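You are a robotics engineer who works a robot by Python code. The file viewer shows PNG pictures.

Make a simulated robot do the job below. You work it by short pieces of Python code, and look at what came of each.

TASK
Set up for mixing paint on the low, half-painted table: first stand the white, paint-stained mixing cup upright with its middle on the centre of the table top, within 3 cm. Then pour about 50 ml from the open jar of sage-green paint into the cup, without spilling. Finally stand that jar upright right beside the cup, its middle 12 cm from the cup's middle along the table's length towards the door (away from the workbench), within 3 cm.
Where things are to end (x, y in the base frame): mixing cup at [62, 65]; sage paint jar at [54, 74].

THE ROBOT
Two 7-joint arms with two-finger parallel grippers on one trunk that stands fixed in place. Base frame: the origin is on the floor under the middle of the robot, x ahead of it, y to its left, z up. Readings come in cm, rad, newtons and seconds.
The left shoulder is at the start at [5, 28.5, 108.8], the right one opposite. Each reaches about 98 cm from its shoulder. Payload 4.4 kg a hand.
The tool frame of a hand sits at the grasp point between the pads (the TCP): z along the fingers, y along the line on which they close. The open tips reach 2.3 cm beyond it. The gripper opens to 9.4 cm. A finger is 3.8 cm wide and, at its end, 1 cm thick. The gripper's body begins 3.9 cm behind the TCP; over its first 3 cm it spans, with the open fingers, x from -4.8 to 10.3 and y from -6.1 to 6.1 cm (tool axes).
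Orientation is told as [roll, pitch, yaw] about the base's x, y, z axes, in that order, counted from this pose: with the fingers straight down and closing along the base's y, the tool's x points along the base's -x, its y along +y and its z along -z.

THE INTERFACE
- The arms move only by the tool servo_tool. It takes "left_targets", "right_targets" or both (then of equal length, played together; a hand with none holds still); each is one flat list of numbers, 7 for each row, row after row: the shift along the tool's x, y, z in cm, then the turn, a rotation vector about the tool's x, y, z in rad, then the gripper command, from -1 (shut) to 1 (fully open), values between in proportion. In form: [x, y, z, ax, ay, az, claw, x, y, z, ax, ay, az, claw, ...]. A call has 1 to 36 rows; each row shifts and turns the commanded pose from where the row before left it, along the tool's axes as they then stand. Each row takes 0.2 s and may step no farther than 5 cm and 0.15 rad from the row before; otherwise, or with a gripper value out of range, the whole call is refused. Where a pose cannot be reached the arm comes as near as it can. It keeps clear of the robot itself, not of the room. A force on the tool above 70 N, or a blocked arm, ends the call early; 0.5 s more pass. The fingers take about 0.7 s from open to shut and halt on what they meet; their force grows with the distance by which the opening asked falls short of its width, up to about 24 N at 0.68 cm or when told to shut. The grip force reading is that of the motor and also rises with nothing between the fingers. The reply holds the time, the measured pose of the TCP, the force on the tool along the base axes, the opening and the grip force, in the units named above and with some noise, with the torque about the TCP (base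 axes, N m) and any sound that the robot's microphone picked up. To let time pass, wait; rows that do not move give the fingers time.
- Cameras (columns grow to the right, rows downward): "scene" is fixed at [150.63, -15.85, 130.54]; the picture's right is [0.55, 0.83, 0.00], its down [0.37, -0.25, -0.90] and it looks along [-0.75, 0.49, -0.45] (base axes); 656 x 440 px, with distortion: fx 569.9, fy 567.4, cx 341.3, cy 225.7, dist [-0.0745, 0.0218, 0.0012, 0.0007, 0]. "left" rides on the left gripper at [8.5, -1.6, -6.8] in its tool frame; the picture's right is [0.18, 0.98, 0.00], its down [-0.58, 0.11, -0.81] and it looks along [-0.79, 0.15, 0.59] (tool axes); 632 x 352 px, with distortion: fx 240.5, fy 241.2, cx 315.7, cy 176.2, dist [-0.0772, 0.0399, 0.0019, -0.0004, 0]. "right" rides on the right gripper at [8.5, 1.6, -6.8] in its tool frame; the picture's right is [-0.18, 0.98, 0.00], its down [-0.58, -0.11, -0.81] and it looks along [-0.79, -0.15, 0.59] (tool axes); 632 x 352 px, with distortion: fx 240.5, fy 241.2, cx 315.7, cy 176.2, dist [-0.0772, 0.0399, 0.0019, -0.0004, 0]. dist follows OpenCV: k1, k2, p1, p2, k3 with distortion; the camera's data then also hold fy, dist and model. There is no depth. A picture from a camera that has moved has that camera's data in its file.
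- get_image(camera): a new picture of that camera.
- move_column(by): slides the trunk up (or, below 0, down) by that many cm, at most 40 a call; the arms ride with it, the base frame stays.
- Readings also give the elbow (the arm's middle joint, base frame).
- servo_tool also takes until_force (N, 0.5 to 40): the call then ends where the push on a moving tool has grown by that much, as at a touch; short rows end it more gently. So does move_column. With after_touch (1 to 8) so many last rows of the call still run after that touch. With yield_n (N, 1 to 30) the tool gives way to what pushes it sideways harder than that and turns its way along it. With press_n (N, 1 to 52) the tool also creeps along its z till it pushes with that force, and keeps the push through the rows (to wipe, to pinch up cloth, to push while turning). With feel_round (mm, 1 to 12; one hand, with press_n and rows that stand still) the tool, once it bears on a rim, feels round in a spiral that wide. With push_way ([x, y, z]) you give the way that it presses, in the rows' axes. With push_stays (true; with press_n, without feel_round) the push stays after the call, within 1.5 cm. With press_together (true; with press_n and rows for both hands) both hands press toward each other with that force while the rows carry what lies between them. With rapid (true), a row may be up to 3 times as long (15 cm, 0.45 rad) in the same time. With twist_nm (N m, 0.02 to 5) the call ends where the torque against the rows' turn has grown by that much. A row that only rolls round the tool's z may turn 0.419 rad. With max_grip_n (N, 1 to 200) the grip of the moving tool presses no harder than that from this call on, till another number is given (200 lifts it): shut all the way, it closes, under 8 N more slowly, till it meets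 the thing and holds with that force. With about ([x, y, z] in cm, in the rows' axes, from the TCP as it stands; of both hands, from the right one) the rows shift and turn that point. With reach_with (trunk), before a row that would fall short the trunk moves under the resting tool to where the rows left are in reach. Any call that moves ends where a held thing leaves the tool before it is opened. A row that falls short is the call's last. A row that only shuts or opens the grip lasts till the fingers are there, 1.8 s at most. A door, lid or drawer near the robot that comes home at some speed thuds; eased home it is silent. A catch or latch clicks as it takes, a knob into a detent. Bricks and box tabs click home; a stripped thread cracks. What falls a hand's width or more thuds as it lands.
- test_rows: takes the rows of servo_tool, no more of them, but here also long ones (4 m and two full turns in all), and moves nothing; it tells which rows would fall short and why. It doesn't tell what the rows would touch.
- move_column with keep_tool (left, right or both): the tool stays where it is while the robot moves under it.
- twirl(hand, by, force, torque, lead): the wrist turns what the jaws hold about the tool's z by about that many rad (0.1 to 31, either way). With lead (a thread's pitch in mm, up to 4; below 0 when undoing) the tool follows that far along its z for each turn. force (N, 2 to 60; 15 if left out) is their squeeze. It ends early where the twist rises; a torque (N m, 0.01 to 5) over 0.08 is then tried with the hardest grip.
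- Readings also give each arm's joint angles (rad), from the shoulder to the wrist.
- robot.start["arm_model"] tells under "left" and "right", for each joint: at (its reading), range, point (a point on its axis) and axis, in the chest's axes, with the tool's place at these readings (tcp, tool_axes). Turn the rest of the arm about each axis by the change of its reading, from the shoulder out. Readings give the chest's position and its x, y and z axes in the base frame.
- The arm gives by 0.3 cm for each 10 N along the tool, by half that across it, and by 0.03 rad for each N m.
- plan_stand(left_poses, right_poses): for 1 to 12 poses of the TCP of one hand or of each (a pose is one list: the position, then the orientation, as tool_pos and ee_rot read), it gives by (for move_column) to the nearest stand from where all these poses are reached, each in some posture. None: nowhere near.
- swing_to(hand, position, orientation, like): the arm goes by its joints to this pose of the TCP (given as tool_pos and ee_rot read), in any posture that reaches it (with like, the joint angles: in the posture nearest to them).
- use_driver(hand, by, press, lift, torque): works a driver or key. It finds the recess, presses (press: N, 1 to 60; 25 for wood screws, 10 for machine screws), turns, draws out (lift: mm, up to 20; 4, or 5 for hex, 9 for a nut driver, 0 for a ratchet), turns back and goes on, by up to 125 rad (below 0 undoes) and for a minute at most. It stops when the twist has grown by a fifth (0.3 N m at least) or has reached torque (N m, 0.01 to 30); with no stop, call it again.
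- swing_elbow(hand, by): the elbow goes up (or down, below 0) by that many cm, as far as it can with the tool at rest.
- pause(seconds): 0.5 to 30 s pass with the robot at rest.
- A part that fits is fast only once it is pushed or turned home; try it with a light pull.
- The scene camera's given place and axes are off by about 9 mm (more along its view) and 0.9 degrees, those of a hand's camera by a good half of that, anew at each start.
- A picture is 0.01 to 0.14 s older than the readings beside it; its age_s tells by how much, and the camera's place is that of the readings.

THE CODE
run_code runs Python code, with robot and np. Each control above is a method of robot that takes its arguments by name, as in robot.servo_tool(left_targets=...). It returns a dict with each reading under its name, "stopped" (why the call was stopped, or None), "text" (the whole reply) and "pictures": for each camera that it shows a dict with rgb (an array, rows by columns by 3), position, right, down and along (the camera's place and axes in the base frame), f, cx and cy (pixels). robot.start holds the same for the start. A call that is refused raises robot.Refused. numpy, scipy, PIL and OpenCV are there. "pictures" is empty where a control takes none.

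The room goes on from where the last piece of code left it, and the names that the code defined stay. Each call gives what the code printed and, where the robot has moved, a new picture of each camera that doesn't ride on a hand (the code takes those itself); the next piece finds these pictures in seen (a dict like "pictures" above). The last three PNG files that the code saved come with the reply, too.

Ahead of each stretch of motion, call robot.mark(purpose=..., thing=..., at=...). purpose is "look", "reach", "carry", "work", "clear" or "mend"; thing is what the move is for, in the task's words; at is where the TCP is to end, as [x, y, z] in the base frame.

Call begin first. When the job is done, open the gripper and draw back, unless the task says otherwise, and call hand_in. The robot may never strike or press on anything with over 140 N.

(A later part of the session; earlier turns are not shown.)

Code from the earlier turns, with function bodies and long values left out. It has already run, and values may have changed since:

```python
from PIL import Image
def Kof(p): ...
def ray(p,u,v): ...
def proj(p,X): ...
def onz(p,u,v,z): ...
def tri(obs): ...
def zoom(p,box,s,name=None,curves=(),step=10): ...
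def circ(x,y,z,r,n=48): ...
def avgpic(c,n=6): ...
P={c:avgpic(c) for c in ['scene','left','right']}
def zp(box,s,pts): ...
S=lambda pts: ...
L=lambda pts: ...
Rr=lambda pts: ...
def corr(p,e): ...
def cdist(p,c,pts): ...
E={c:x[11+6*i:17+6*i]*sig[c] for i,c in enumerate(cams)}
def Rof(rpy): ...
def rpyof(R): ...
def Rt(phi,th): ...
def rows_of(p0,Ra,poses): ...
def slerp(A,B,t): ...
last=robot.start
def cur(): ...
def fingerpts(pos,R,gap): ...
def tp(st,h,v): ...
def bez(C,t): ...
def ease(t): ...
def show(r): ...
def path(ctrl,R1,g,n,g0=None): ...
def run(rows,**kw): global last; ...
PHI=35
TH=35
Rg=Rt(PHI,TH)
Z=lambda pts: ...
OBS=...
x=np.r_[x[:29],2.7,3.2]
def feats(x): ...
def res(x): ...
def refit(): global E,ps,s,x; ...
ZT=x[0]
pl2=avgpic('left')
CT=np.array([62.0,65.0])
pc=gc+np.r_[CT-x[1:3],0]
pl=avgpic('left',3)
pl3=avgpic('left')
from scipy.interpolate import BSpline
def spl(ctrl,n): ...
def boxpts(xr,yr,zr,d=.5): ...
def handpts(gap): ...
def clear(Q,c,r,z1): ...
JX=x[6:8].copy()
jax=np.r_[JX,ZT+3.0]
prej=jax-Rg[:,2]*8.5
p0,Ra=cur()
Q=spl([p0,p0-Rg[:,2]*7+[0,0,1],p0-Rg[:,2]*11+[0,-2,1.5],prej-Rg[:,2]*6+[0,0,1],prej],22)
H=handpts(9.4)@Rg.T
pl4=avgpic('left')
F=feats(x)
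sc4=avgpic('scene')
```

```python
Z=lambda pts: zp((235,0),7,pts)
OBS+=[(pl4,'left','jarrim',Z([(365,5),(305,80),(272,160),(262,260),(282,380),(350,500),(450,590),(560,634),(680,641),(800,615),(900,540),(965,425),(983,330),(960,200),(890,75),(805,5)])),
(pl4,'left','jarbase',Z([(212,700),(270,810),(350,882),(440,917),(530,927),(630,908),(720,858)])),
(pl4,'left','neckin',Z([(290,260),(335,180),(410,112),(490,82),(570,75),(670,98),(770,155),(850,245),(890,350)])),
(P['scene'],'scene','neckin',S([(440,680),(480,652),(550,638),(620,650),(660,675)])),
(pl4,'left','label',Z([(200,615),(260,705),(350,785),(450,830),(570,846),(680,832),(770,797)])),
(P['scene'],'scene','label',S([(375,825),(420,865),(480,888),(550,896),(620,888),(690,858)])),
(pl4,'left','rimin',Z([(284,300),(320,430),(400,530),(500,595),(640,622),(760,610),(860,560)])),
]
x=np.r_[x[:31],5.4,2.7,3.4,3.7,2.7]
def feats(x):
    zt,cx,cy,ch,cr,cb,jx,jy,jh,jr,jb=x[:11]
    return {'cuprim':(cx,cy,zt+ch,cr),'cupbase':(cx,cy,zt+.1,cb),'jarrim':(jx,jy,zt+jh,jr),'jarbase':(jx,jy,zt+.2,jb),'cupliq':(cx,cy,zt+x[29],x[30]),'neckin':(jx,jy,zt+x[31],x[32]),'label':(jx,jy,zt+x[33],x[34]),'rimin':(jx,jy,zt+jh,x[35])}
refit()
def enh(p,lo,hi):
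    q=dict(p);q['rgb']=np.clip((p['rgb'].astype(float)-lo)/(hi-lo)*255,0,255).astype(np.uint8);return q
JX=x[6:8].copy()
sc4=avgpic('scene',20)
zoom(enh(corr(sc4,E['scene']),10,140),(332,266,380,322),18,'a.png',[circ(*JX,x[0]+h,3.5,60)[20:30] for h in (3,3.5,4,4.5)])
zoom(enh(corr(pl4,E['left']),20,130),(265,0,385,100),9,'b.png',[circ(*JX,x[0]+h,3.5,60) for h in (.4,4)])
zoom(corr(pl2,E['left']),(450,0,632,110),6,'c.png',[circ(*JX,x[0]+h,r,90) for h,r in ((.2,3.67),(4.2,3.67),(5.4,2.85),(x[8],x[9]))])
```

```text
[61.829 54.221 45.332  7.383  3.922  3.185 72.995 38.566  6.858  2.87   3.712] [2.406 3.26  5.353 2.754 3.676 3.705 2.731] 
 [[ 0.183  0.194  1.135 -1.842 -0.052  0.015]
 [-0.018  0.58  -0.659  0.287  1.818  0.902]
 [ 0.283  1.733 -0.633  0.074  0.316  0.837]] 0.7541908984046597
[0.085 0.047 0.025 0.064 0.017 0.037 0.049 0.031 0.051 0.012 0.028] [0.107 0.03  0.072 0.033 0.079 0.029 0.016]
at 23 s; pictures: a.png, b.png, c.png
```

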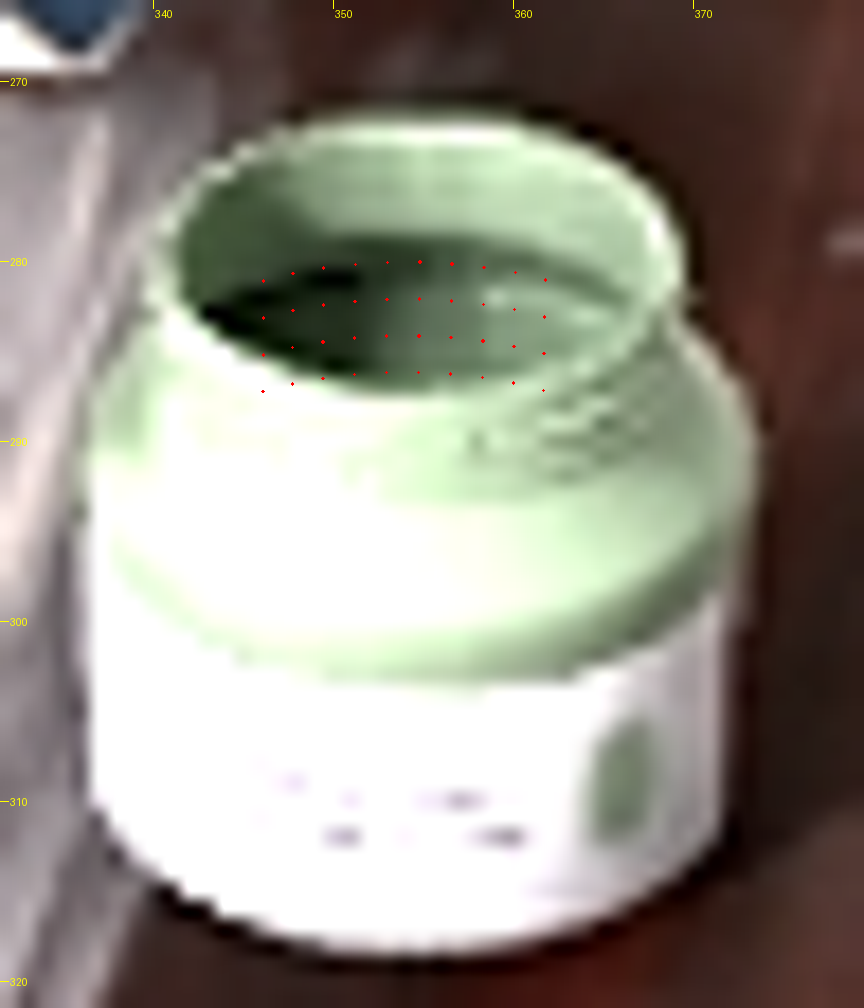

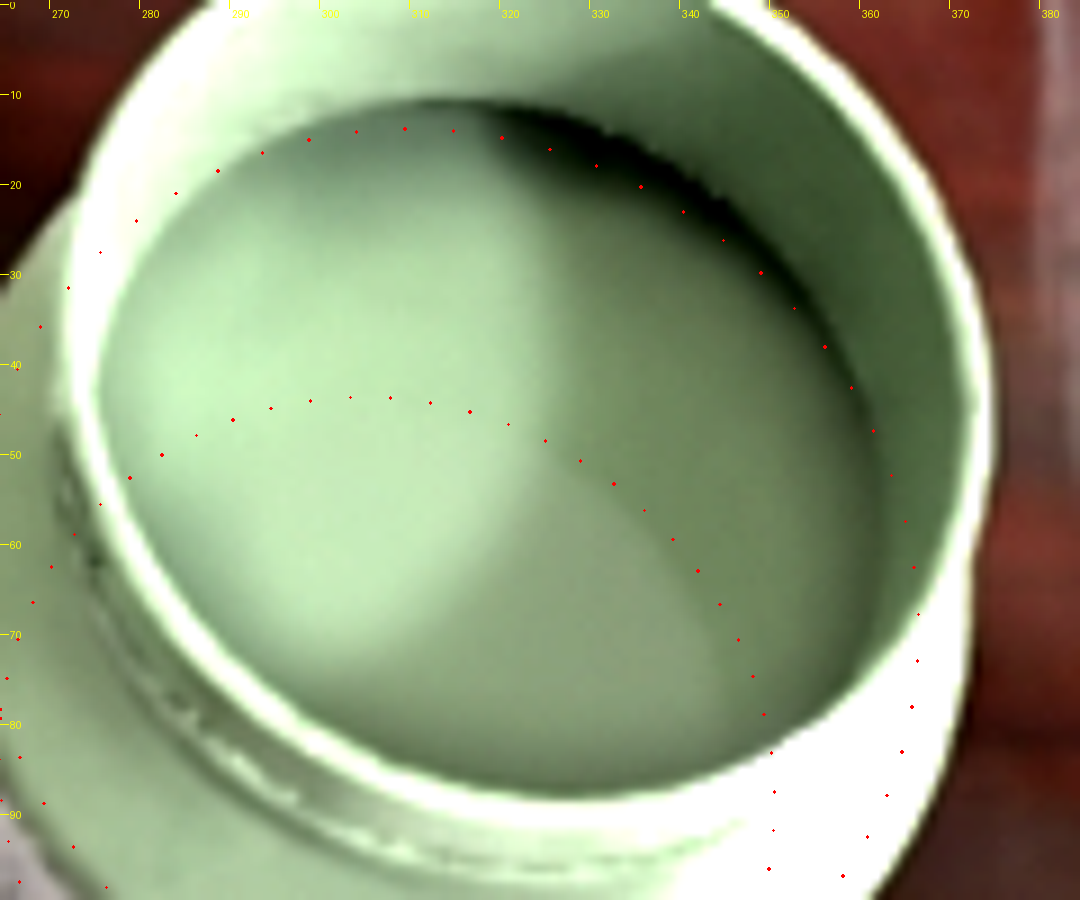

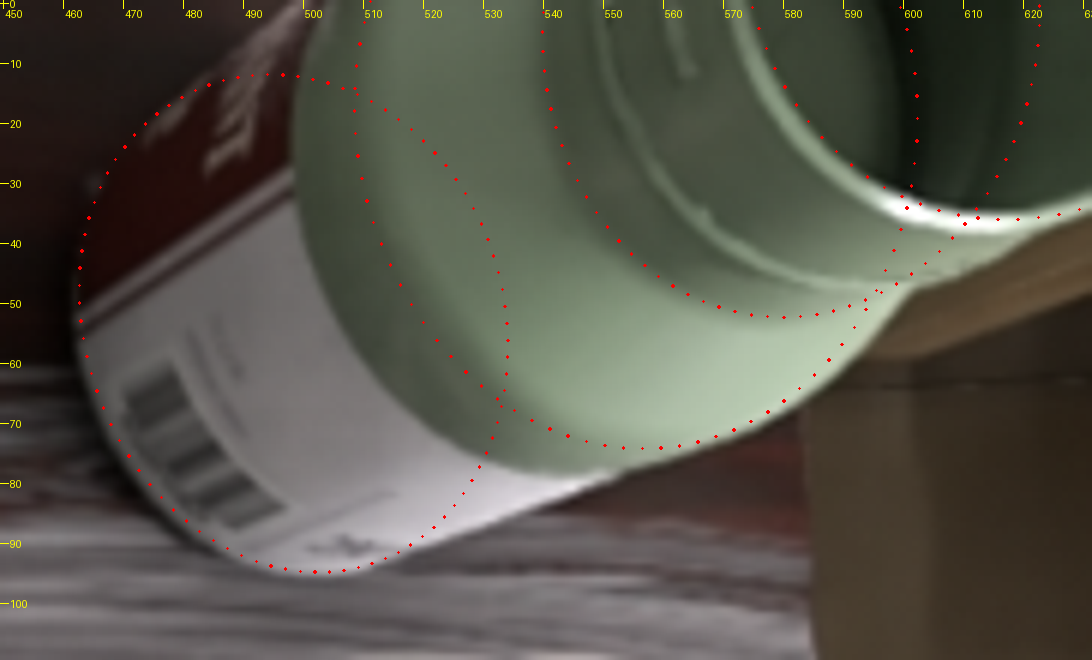

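```python
ZT=x[0]; jax=np.r_[JX,ZT+3.05]; gj=jax-Rg[:,2]*1.1
robot.mark(purpose='reach',thing='sage paint jar',at=[float(v) for v in gj])
run(path([gj],Rg,1,9)+[0,0,0,0,0,0,1]*2);print(last.get('left_mean force'))
pl5=avgpic('left');st5=last;F=feats(x)
zoom(corr(pl5,E['left']),(0,0,632,352),2,'a.png',[circ(*F['jarrim']),circ(*JX,ZT+4.25,3.7)],step=50)
if np.linalg.norm(last['left_mean force'])<1.5:
    run([0,0,0,0,0,0,-1]*3,max_grip_n=15);print(last.get('left_mean force'))
    pl6=avgpic('left');st6=last
    zoom(corr(pl6,E['left']),(160,50,470,250),4,'b.png',[circ(*F['jarrim']),circ(*JX,ZT+4.25,3.7)],step=20)
```

```text
stopped None
clock 25.1
left_tool_pos [72.28, 37.84, 65.53]
left_ee_rot [0.002, 0.961, -2.529]
left_contact_force [-0.4, 0.4, 0.8]
left_wrist_torque [0.02, -0.02, -0.03]
left_finger_gap 9.38
left_grasp_force 0.1
left_joint angles [0.96, 0.696, -1.464, 1.379, 0.113, -1.185, -1.381]
left_elbow [32.87, 54.07, 89.69]
[0.15, 0.13, 0.77]
stopped None
clock 26.9
left_tool_pos [72.22, 37.9, 65.55]
left_ee_rot [0.004, 0.961, -2.529]
left_contact_force [0.1, -0.3, 0.0]
left_wrist_torque [0.04, 0.01, 0.03]
left_finger_gap 7.23
left_grasp_force 14.6
left_joint angles [0.96, 0.695, -1.464, 1.377, 0.113, -1.185, -1.381]
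left_elbow [32.69, 53.91, 89.88]
[0.22, -0.16, 0.01]
at 27 s; pictures: scene, a.png, b.png
```

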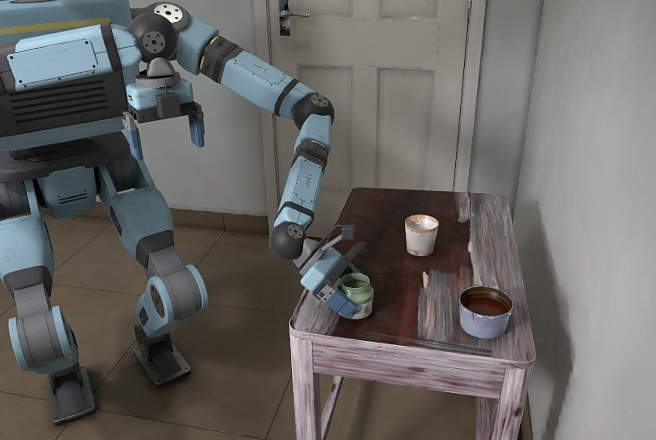

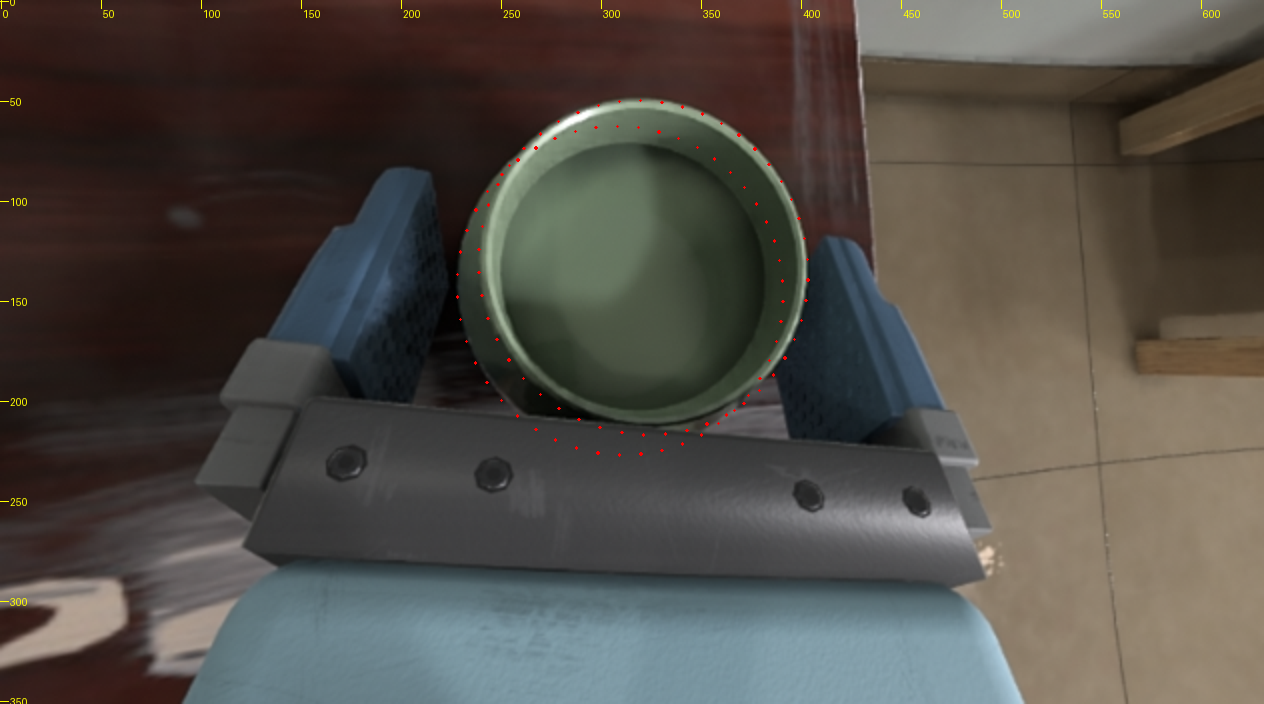

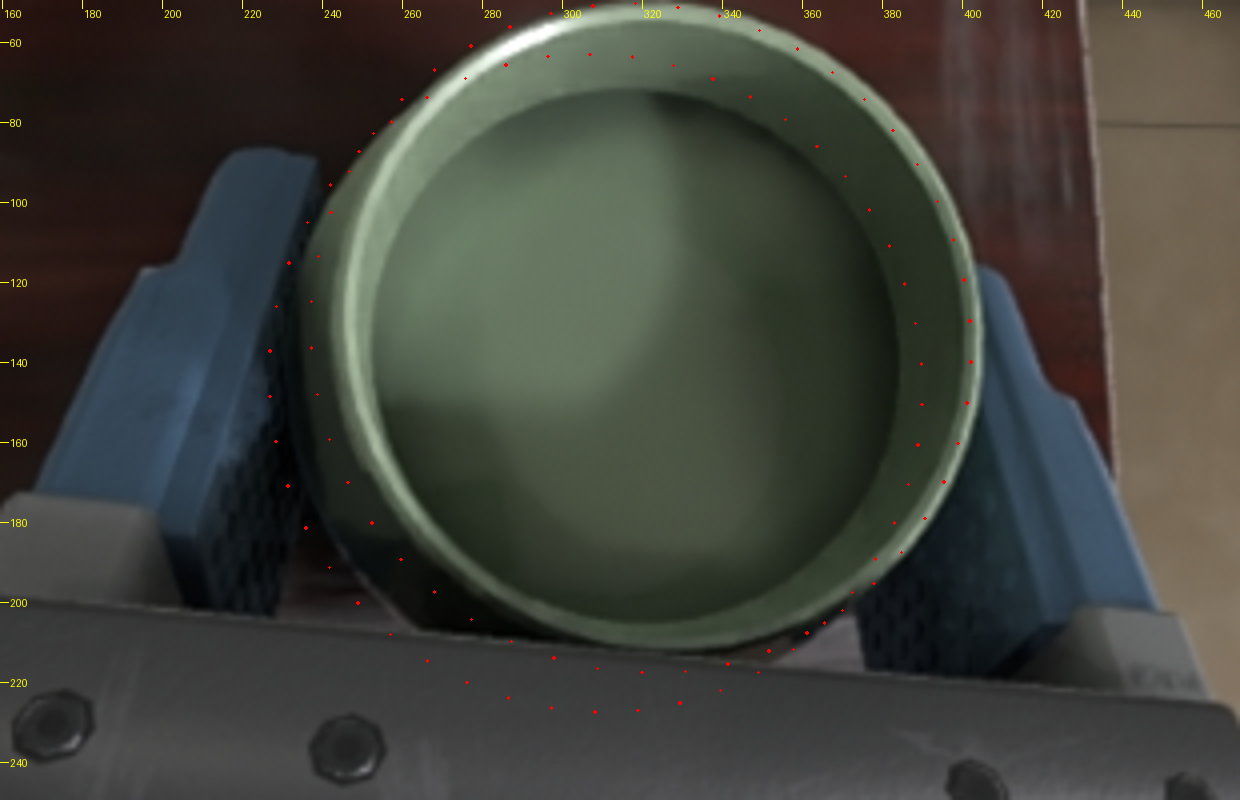

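```python
pg,Rgm=cur()
fdir=np.array([np.cos(np.radians(PHI)),np.sin(np.radians(PHI)),0]); ldir=np.cross([0,0,1],fdir)
jb_t=Rgm.T@(np.r_[JX,ZT]-pg); print(jb_t); jb_t[1]=0.03
JA=Rgm.T@np.stack([fdir,ldir,[0,0,1]],1)   # jar axes in tool
def j2t(P_): return np.atleast_2d(P_)@JA.T+jb_t
rin=lambda h: np.interp(h,[0,4.2,5.35,6.86],[3.52,3.52,2.7,2.7])
rout=lambda h: np.interp(h,[0,4.25,5.35,6.86],[3.68,3.68,2.9,2.87])
g=boxpts((-3.6,3.6),(-3.6,3.6),(.3,6.86),.06); dv=np.prod([np.diff(np.unique(g[:,i]))[0] for i in range(3)])
G=g[np.hypot(g[:,0],g[:,1])<rin(g[:,2])]
def vol(al,head=0):
    a=np.radians(al); n=np.array([-np.sin(a),0,np.cos(a)])
    return ((G-[2.7,0,6.86])@n<head).sum()*dv
print([(h,round((G[:,2]<h).sum()*dv)) for h in (3,3.5,4,4.25,4.5,5,6.86)])
print([(a,round(vol(a))) for a in range(25,85,5)])
JS=np.vstack([circ(0,0,h,rout(h),72) for h in np.linspace(0,6.86,40)]); JSt=j2t(JS)
lip_t=j2t([2.85,0,6.86])[0]
HP=handpts(7.25)
def pourpose(al,off,hgt):
    R=Rt(PHI,TH+al); lip=np.r_[CT,ZT+7.4+hgt]+fdir*off
    return lip-R@lip_t,R
def minh(al,off,cl=.7):
    for hgt in np.arange(.5,10,.05):
        p,R=pourpose(al,off,hgt)
        if min(clear(JSt@R.T+p,CT,3.93,ZT+7.4),clear(HP@R.T+p,CT,3.93,ZT+7.4))>cl: return round(hgt,2)
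for off in (-2,-1.5,-1): print(off,[(a,minh(a,off)) for a in (25,30,35,40,45,50,55,60,65,70)])
cq=corr(pl6,E['left'])
def camat(p,R):
    q=dict(cq); q['position']=p+R@Rgm.T@(cq['position']-pg)
    for k in ('right','down','along'): q[k]=R@Rgm.T@cq[k]
    return q
ims=[]
for al,lv in ((30,2.4),(45,2.4),(60,3.8)):
    q=camat(*pourpose(al,-1.5,minh(al,-1.5)))
    ims.append(np.array(zoom(q,(150,0,480,130),3,None,[circ(*CT,ZT+7.4,3.92,120),circ(*CT,ZT+lv,3.26+(lv-2.4)*.1,60)],step=50)))
Image.fromarray(np.vstack(ims)).save('a.png')
```

```text
[-2.467 -0.111  2.964]
[(3, 107), (3.5, 125), (4, 146), (4.25, 155), (4.5, 164), (5, 179), (6.86, 222)]
[(25, 192), (30, 182), (35, 170), (40, 156), (45, 140), (50, 121), (55, 102), (60, 85), (65, 69), (70, 54), (75, 42), (80, 30)]
-2 [(25, np.float64(7.25)), (30, np.float64(6.4)), (35, np.float64(5.45)), (40, np.float64(4.7)), (45, np.float64(4.1)), (50, np.float64(3.65)), (55, np.float64(3.25)), (60, np.float64(2.9)), (65, np.float64(2.6)), (70, np.float64(2.35))]
-1.5 [(25, np.float64(7.3)), (30, np.float64(7.0)), (35, np.float64(6.15)), (40, np.float64(5.3)), (45, np.float64(4.6)), (50, np.float64(4.05)), (55, np.float64(3.6)), (60, np.float64(3.2)), (65, np.float64(2.85)), (70, np.float64(2.55))]
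-1 [(25, np.float64(7.3)), (30, np.float64(7.1)), (35, np.float64(6.75)), (40, np.float64(5.9)), (45, np.float64(5.1)), (50, np.float64(4.45)), (55, np.float64(3.95)), (60, np.float64(3.5)), (65, np.float64(3.05)), (70, np.float64(2.7))]
at 27 s; pictures: a.png
```

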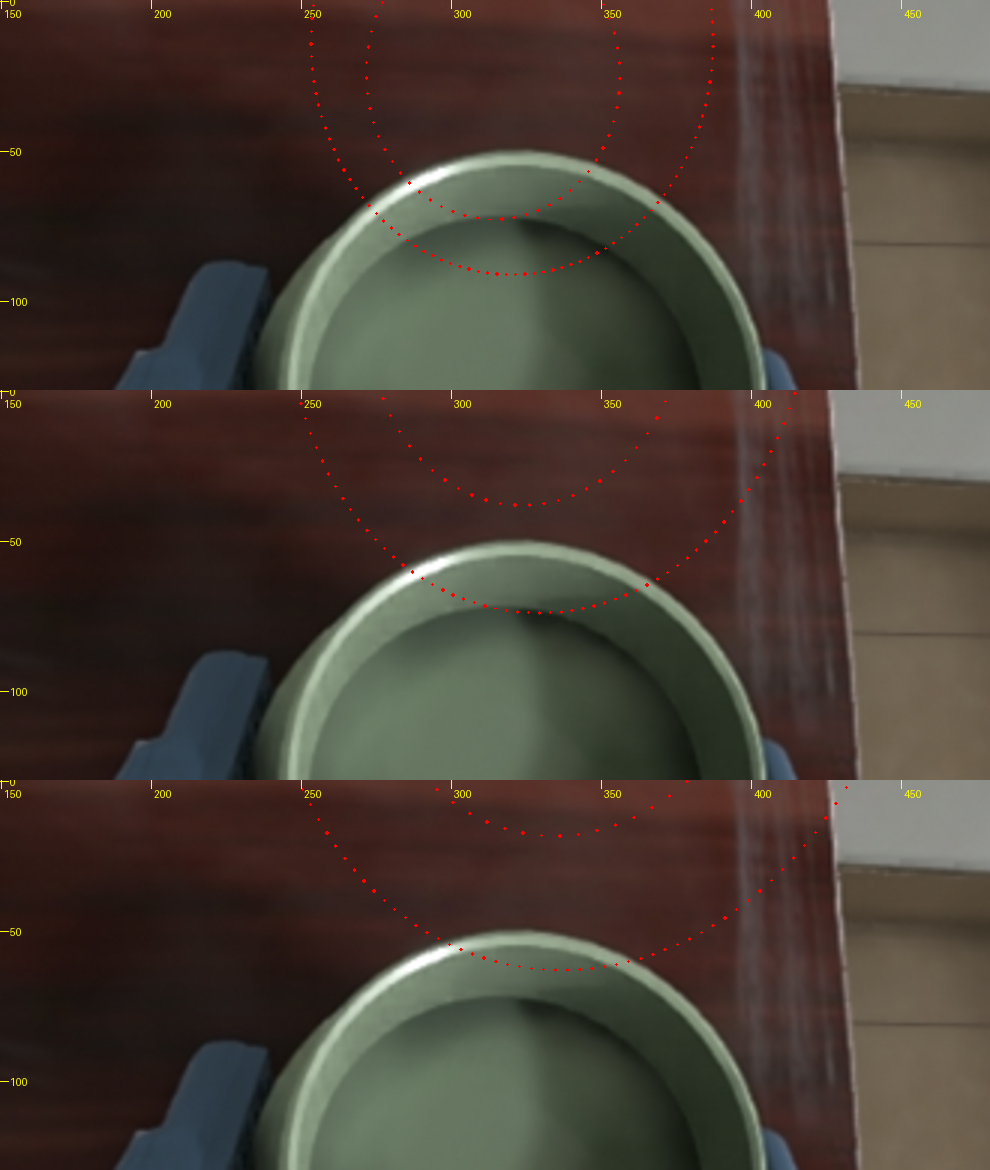

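```python
OFF=-1.5
p1,R1=pourpose(28,OFF,7.4);print(p1)
p0,Ra=cur();n=26
Q=spl([p0,p0+[0,0,7],p1-ldir*12-fdir*1+[0,0,1.5],p1],n)
poses=[(q,Rt(PHI,TH+28*ease(np.clip((i+1-13)/13,0,1))),-1) for i,q in enumerate(Q)]
cl=[round(min(clear(JSt@R.T+q,CT,3.93,ZT+7.4),clear(HP@R.T+q,CT,3.93,ZT+7.4)),1) for q,R,_ in poses];print(np.array(cl))
rows=rows_of(p0,Ra,poses)
t=robot.test_rows(left_targets=rows);print(t['text'])
if min(cl)>.7 and 'every row is in reach' in t['text']:
    robot.mark(purpose='carry',thing='sage paint jar',at=[float(v) for v in p1])
    run(rows)
    last=robot.pause(seconds=3);print(last.get('left_mean force'))
    pl7=avgpic('left');st7=last
    zoom(corr(pl7,E['left']),(200,0,450,220),5,'a.png',[circ(*CT,ZT+7.38,3.92),circ(*CT,ZT+2.41,3.26)],step=20)
    p,R=cur()
    zoom(corr(avgpic('scene'),E['scene']),(350,140,460,270),8,'b.png',[circ(*CT,ZT+x[3],x[4]),j2t(circ(0,0,6.86,2.87))@R.T+p,j2t(circ(0,0,0.1,3.68))@R.T+p])
```

```text
[56.743 61.369 75.678]
[19.5 19.5 19.4 19.3 19.  18.5 17.8 16.9 15.8 14.5 13.  11.5 10.   8.6  7.4  6.   4.7  3.7  2.8  2.2  1.8  1.5  1.3  1.1  1.   1. ]
every row is in reach
stopped None
clock 32.4
left_tool_pos [56.77, 61.45, 75.73]
left_ee_rot [-0.005, 0.468, -2.535]
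left_contact_force [0.1, 0.8, -3.1]
left_wrist_torque [-0.03, -0.01, -0.05]
left_finger_gap 7.23
left_grasp_force 14.3
left_joint angles [1.028, 1.346, -1.386, 1.696, 0.946, -1.025, -1.967]
left_elbow [14.95, 68.74, 103.29]
[0.05, -0.13, -2.35]
at 36 s; pictures: scene, a.png, b.png
```

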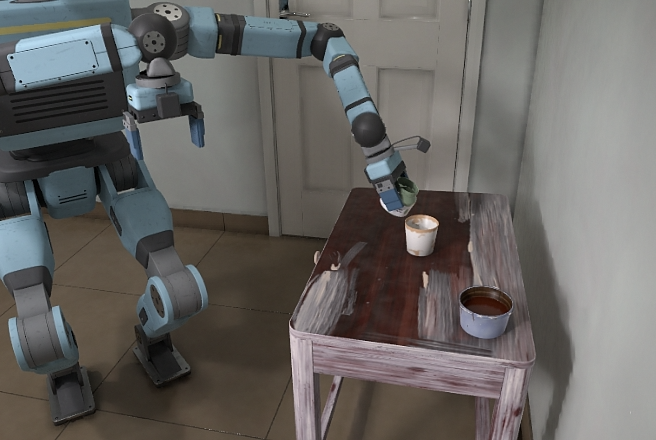

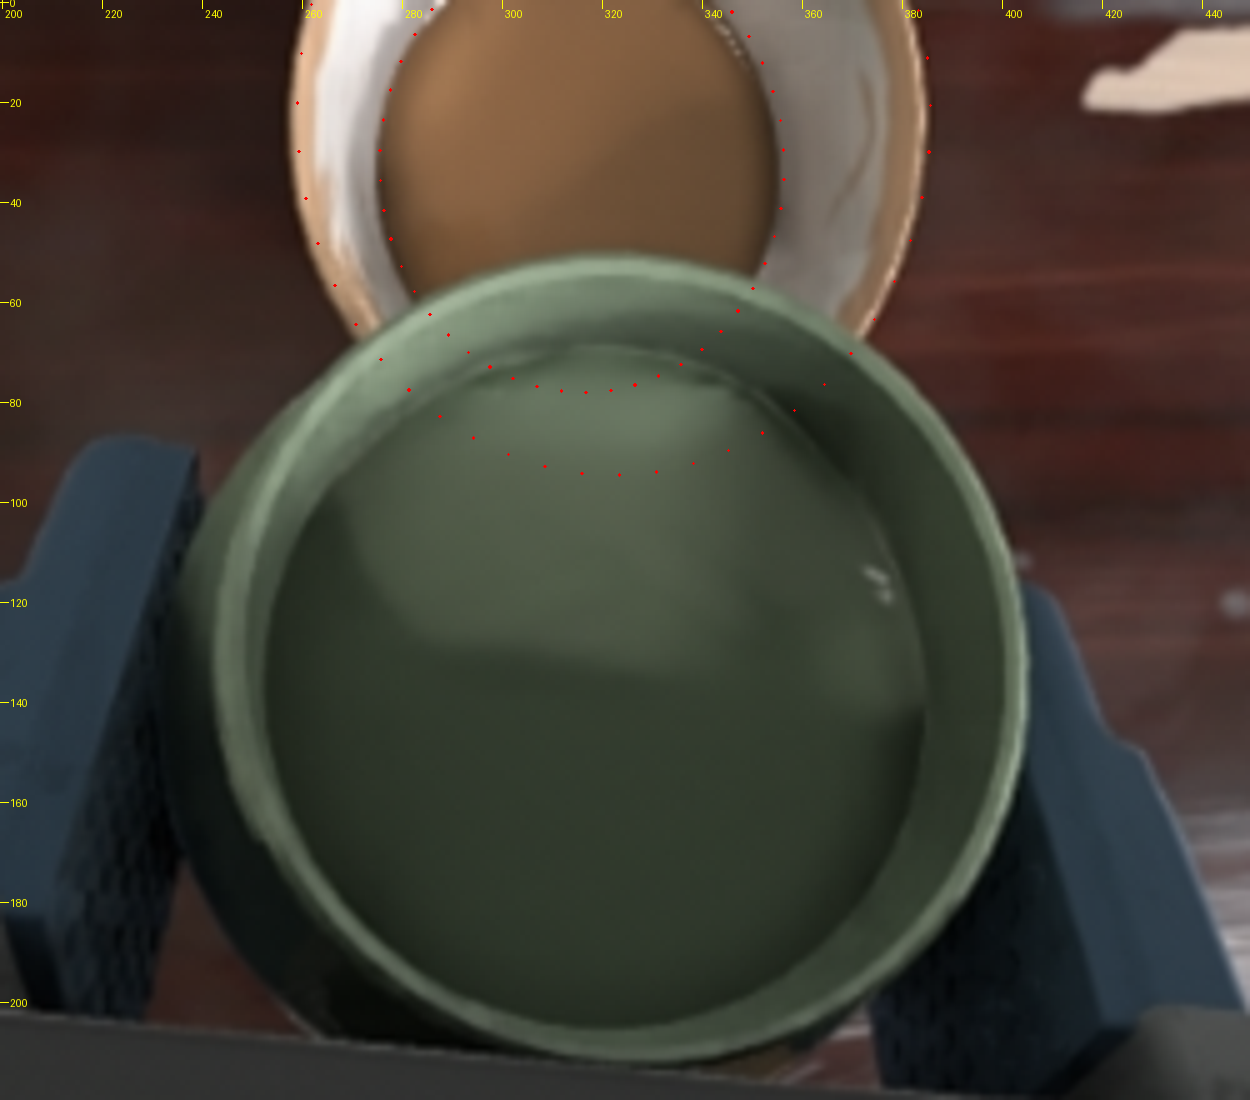

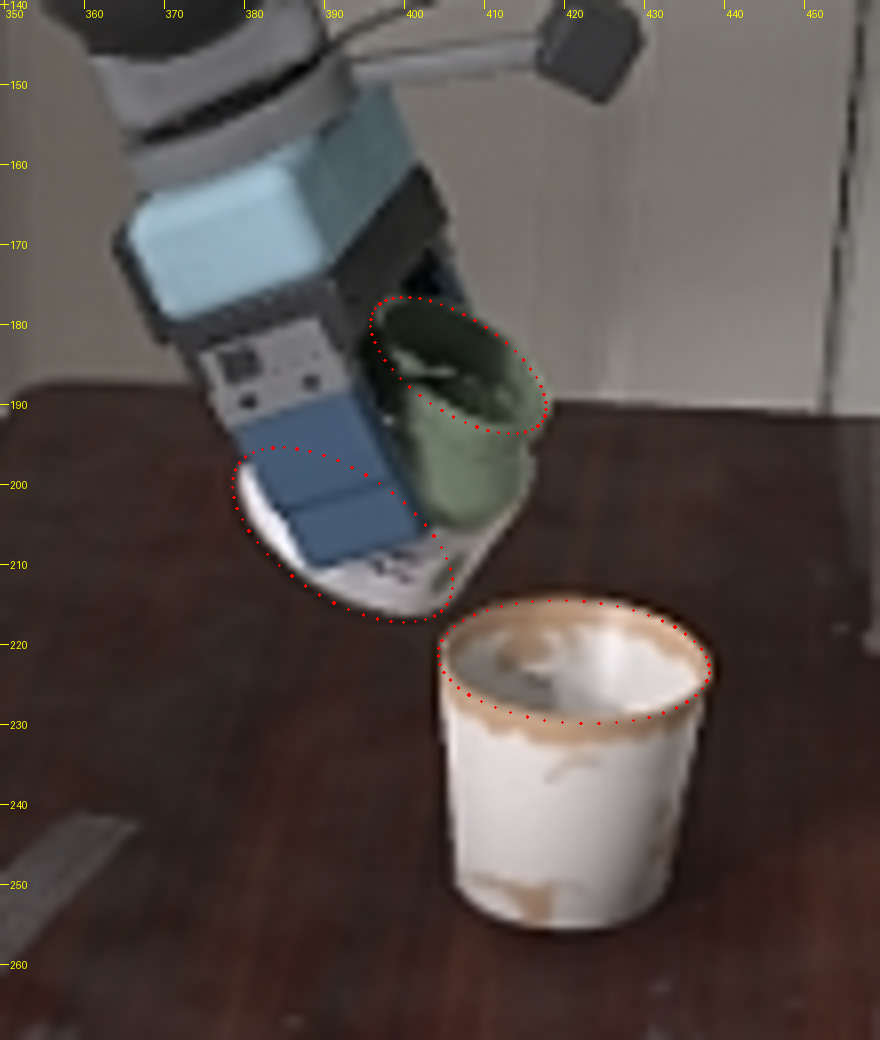

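```python
print([round(vol(28,-(6.86-h)*np.cos(np.radians(28)))) for h in (5.4,5.6,5.8)])
HT=lambda a: np.interp(a,[28,30,35,40,45,50,55,60,65,70],[7.4,7.1,6.2,5.35,4.65,4.1,3.65,3.25,2.9,2.6])
AL=28
def tilt(a1,n,lin=False):
    global AL
    p0,Ra=cur(); pn,Rn=pourpose(AL,OFF,HT(AL)); poses=[]
    for i in range(1,n+1):
        a=AL+(a1-AL)*(i/n if lin else ease(i/n)); poses.append((*pourpose(a,OFF,HT(a)),-1))
    run(rows_of(pn,Rn,poses)); AL=a1
    p,R=cur();print('tilt',np.degrees(np.arccos((R@JA)[2,2])),'lip',p+R@lip_t-np.r_[CT,ZT+7.4])
def looks(lv=(2.41,)):
    global pl,sc
    pl=avgpic('left');sc=avgpic('scene')
    zoom(corr(pl,E['left']),(225,0,445,130),6,'a.png',[circ(*CT,ZT+7.38,3.92)]+[circ(*CT,ZT+l,3.26+(l-2.41)*.1) for l in lv],step=20)
    zoom(sc,(360,150,460,275),8,'b.png')
robot.mark(purpose='work',thing='sage paint jar',at=[float(v) for v in pourpose(57,OFF,HT(57))[0]])
tilt(39,7)
last=robot.pause(seconds=3);print(last.get('left_mean force'))
looks();pl8=pl;st8=last
```

```text
[140, 147, 154]
stopped None
clock 37.6
left_tool_pos [56.69, 61.34, 74.86]
left_ee_rot [0.003, 0.277, -2.531]
left_contact_force [-0.8, 0.4, -1.5]
left_wrist_torque [-0.02, 0.02, -0.01]
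left_finger_gap 7.23
left_grasp_force 14.8
left_joint angles [1.042, 1.311, -1.372, 1.611, 1.176, -1.105, -2.129]
left_elbow [16.05, 68.7, 102.95]
tilt 39.19033816127898 lip [-1.203 -0.841  5.621]
[0.08, 0.05, -2.2]
at 41 s; pictures: scene, a.png, b.png
```

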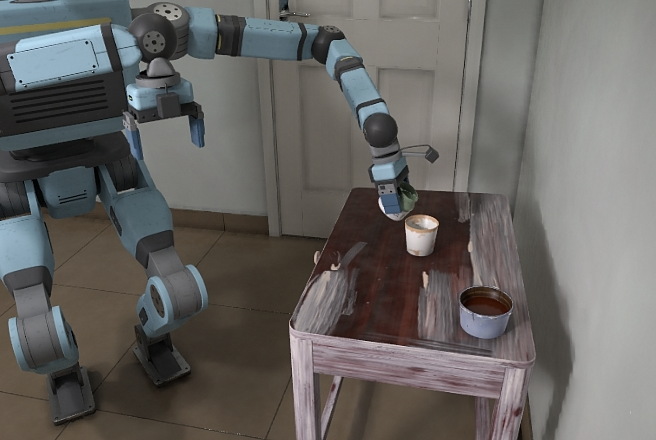

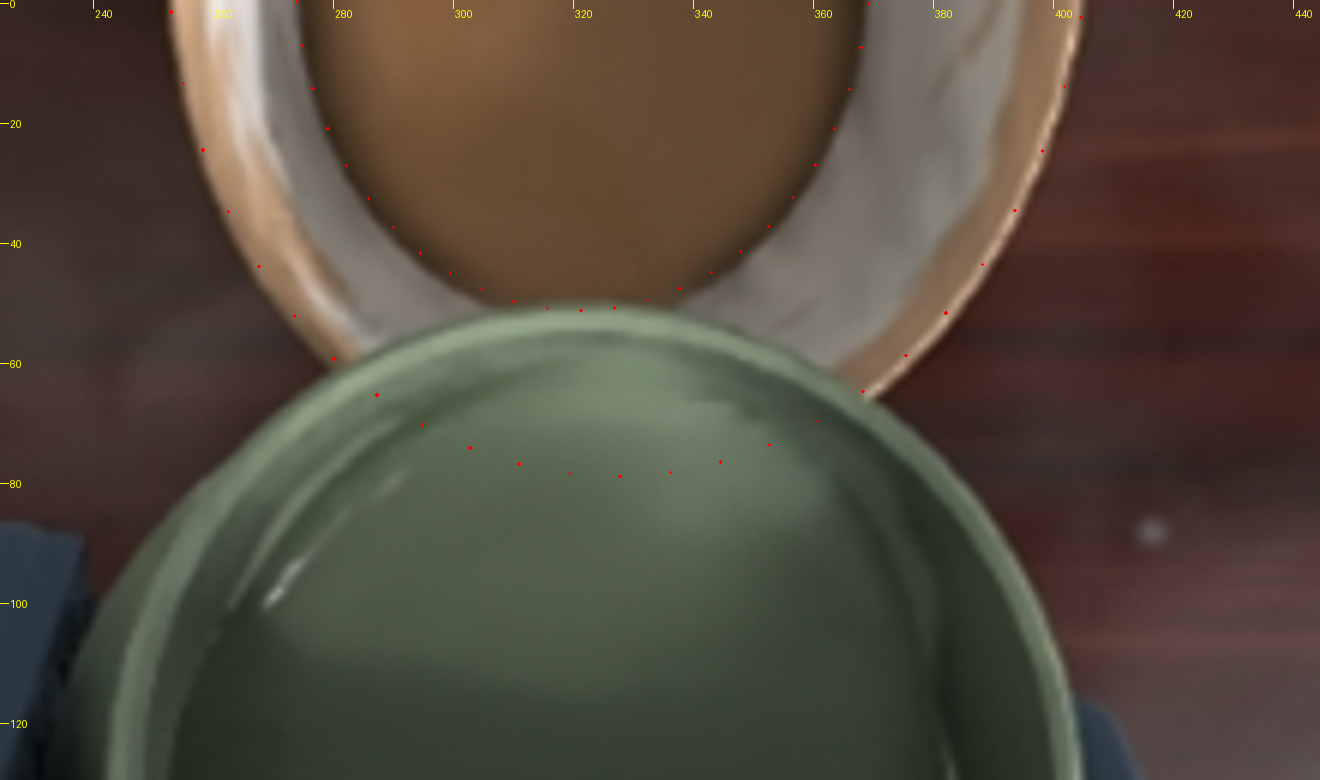

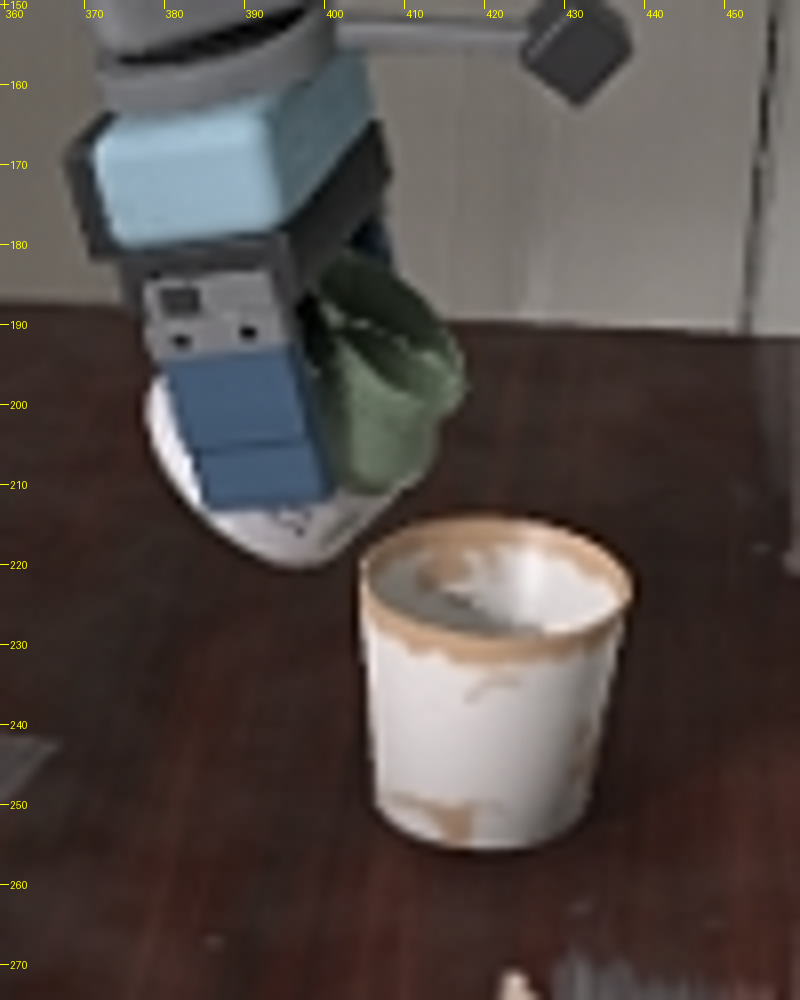

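```python
tilt(55.5,11)
seq=[(robot.get_image(camera='left')['pictures']['left'],robot.get_image(camera='scene')['pictures']['scene'])]
last=robot.pause(seconds=1);print(last['clock'],last.get('left_mean force'))
seq.append((robot.get_image(camera='left')['pictures']['left'],robot.get_image(camera='scene')['pictures']['scene']))
def lvc(l,n=48): return circ(*CT,ZT+l,3.26+(l-2.41)*.1,n)
Image.fromarray(np.vstack([np.array(zoom(corr(a,E['left']),(235,0,445,90),6,None,[circ(*CT,ZT+7.38,3.92),lvc(2.41),lvc(3.85)],step=20)) for a,b in seq])).save('a.png')
Image.fromarray(np.hstack([np.array(zoom(b,(360,160,460,275),7)) for a,b in seq])).save('b.png')
```

```text
stopped None
clock 45.6
left_tool_pos [56.77, 61.57, 74.36]
left_ee_rot [-0.004, -0.008, -2.533]
left_contact_force [-0.4, 0.2, -1.8]
left_wrist_torque [0.0, -0.04, -0.03]
left_finger_gap 7.23
left_grasp_force 14.5
left_joint angles [1.101, 1.236, -1.396, 1.44, 1.457, -1.292, -2.325]
left_elbow [19.18, 67.41, 101.77]
tilt 55.52088409998068 lip [-1.29  -0.728  3.72 ]
46.7 [0.42, 0.09, -1.84]
at 47 s; pictures: scene, a.png, b.png
```

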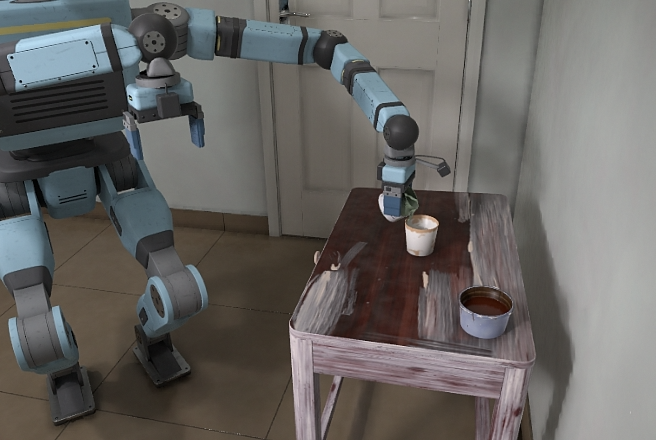

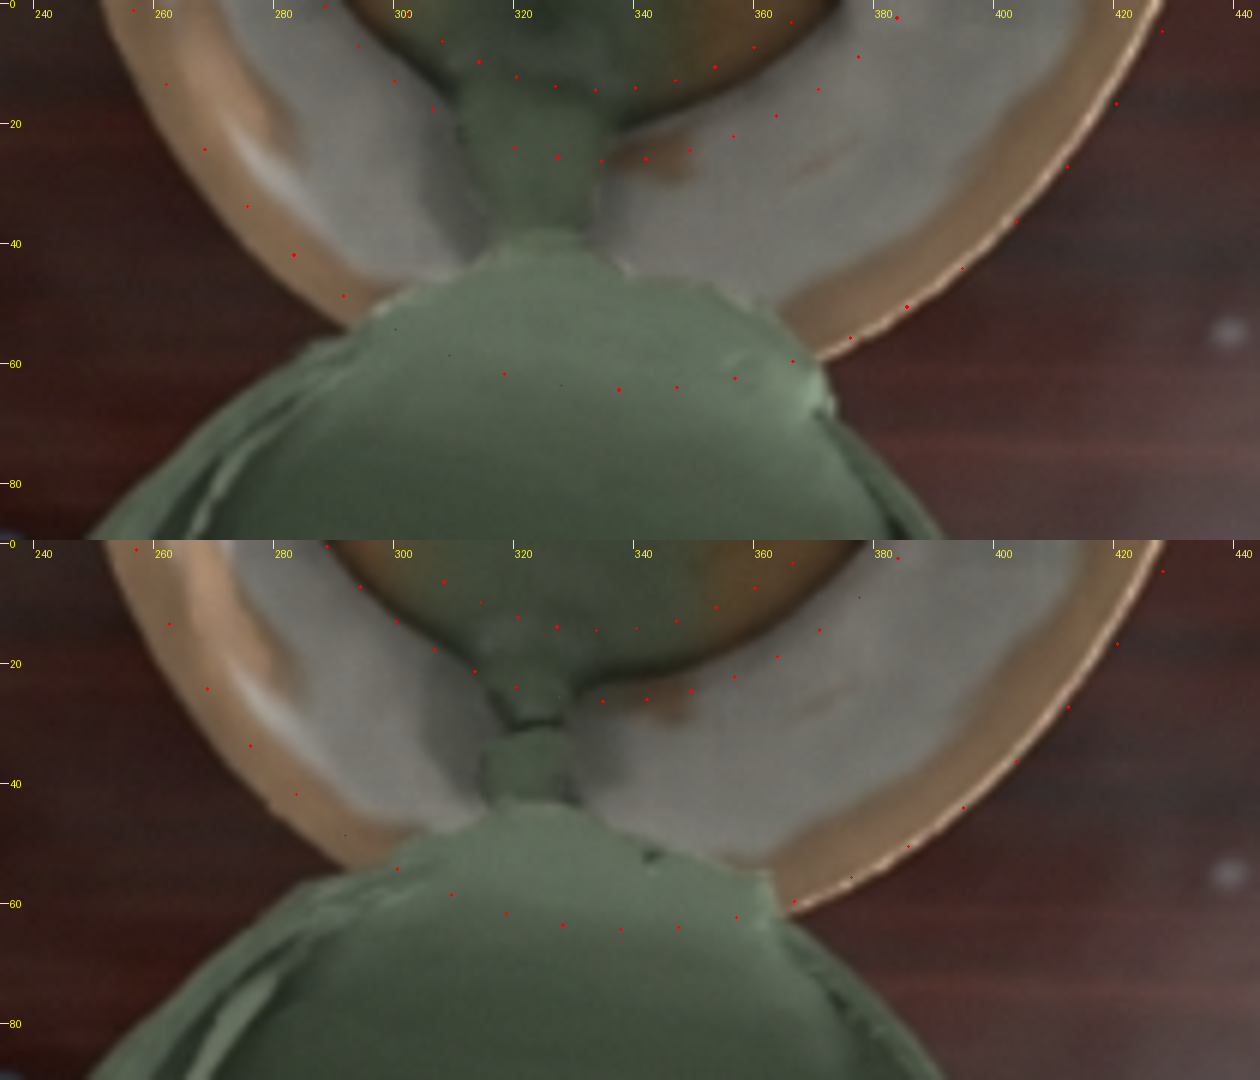

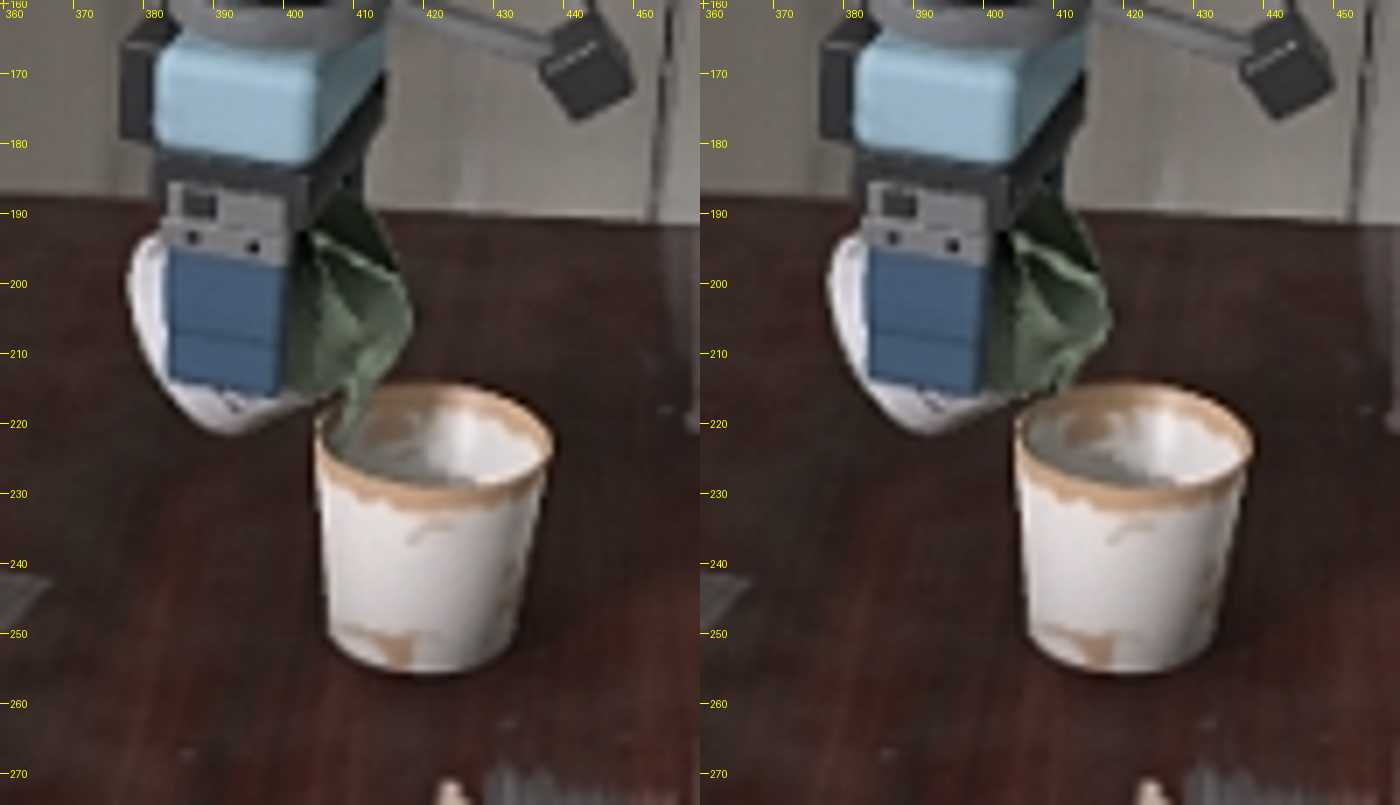

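```python
def snap(name='a.png',lv=(2.41,3.85),box=(235,0,445,90)):
    global pl,sc
    pl=robot.get_image(camera='left')['pictures']['left'];sc=avgpic('scene',3)
    zoom(corr(pl,E['left']),box,6,name,[circ(*CT,ZT+7.38,3.92)]+[lvc(l) for l in lv],step=20)
    zoom(sc,(360,160,460,275),9,'b.png')
snap();pl9=pl
for off in (-1,-.5,0): print(off,[(a,float(minh(a,off))) for a in (20,30,40,45,50,55,58,60)])
```

```text
-1 [(20, 7.45), (30, 7.1), (40, 5.9), (45, 5.1), (50, 4.45), (55, 3.95), (58, 3.65), (60, 3.5)]
-0.5 [(20, 7.45), (30, 7.1), (40, 6.4), (45, 5.6), (50, 4.9), (55, 4.3), (58, 3.95), (60, 3.75)]
0 [(20, 7.45), (30, 7.1), (40, 6.5), (45, 6.05), (50, 5.3), (55, 4.65), (58, 4.3), (60, 4.05)]
at 49 s; pictures: a.png, b.png
```

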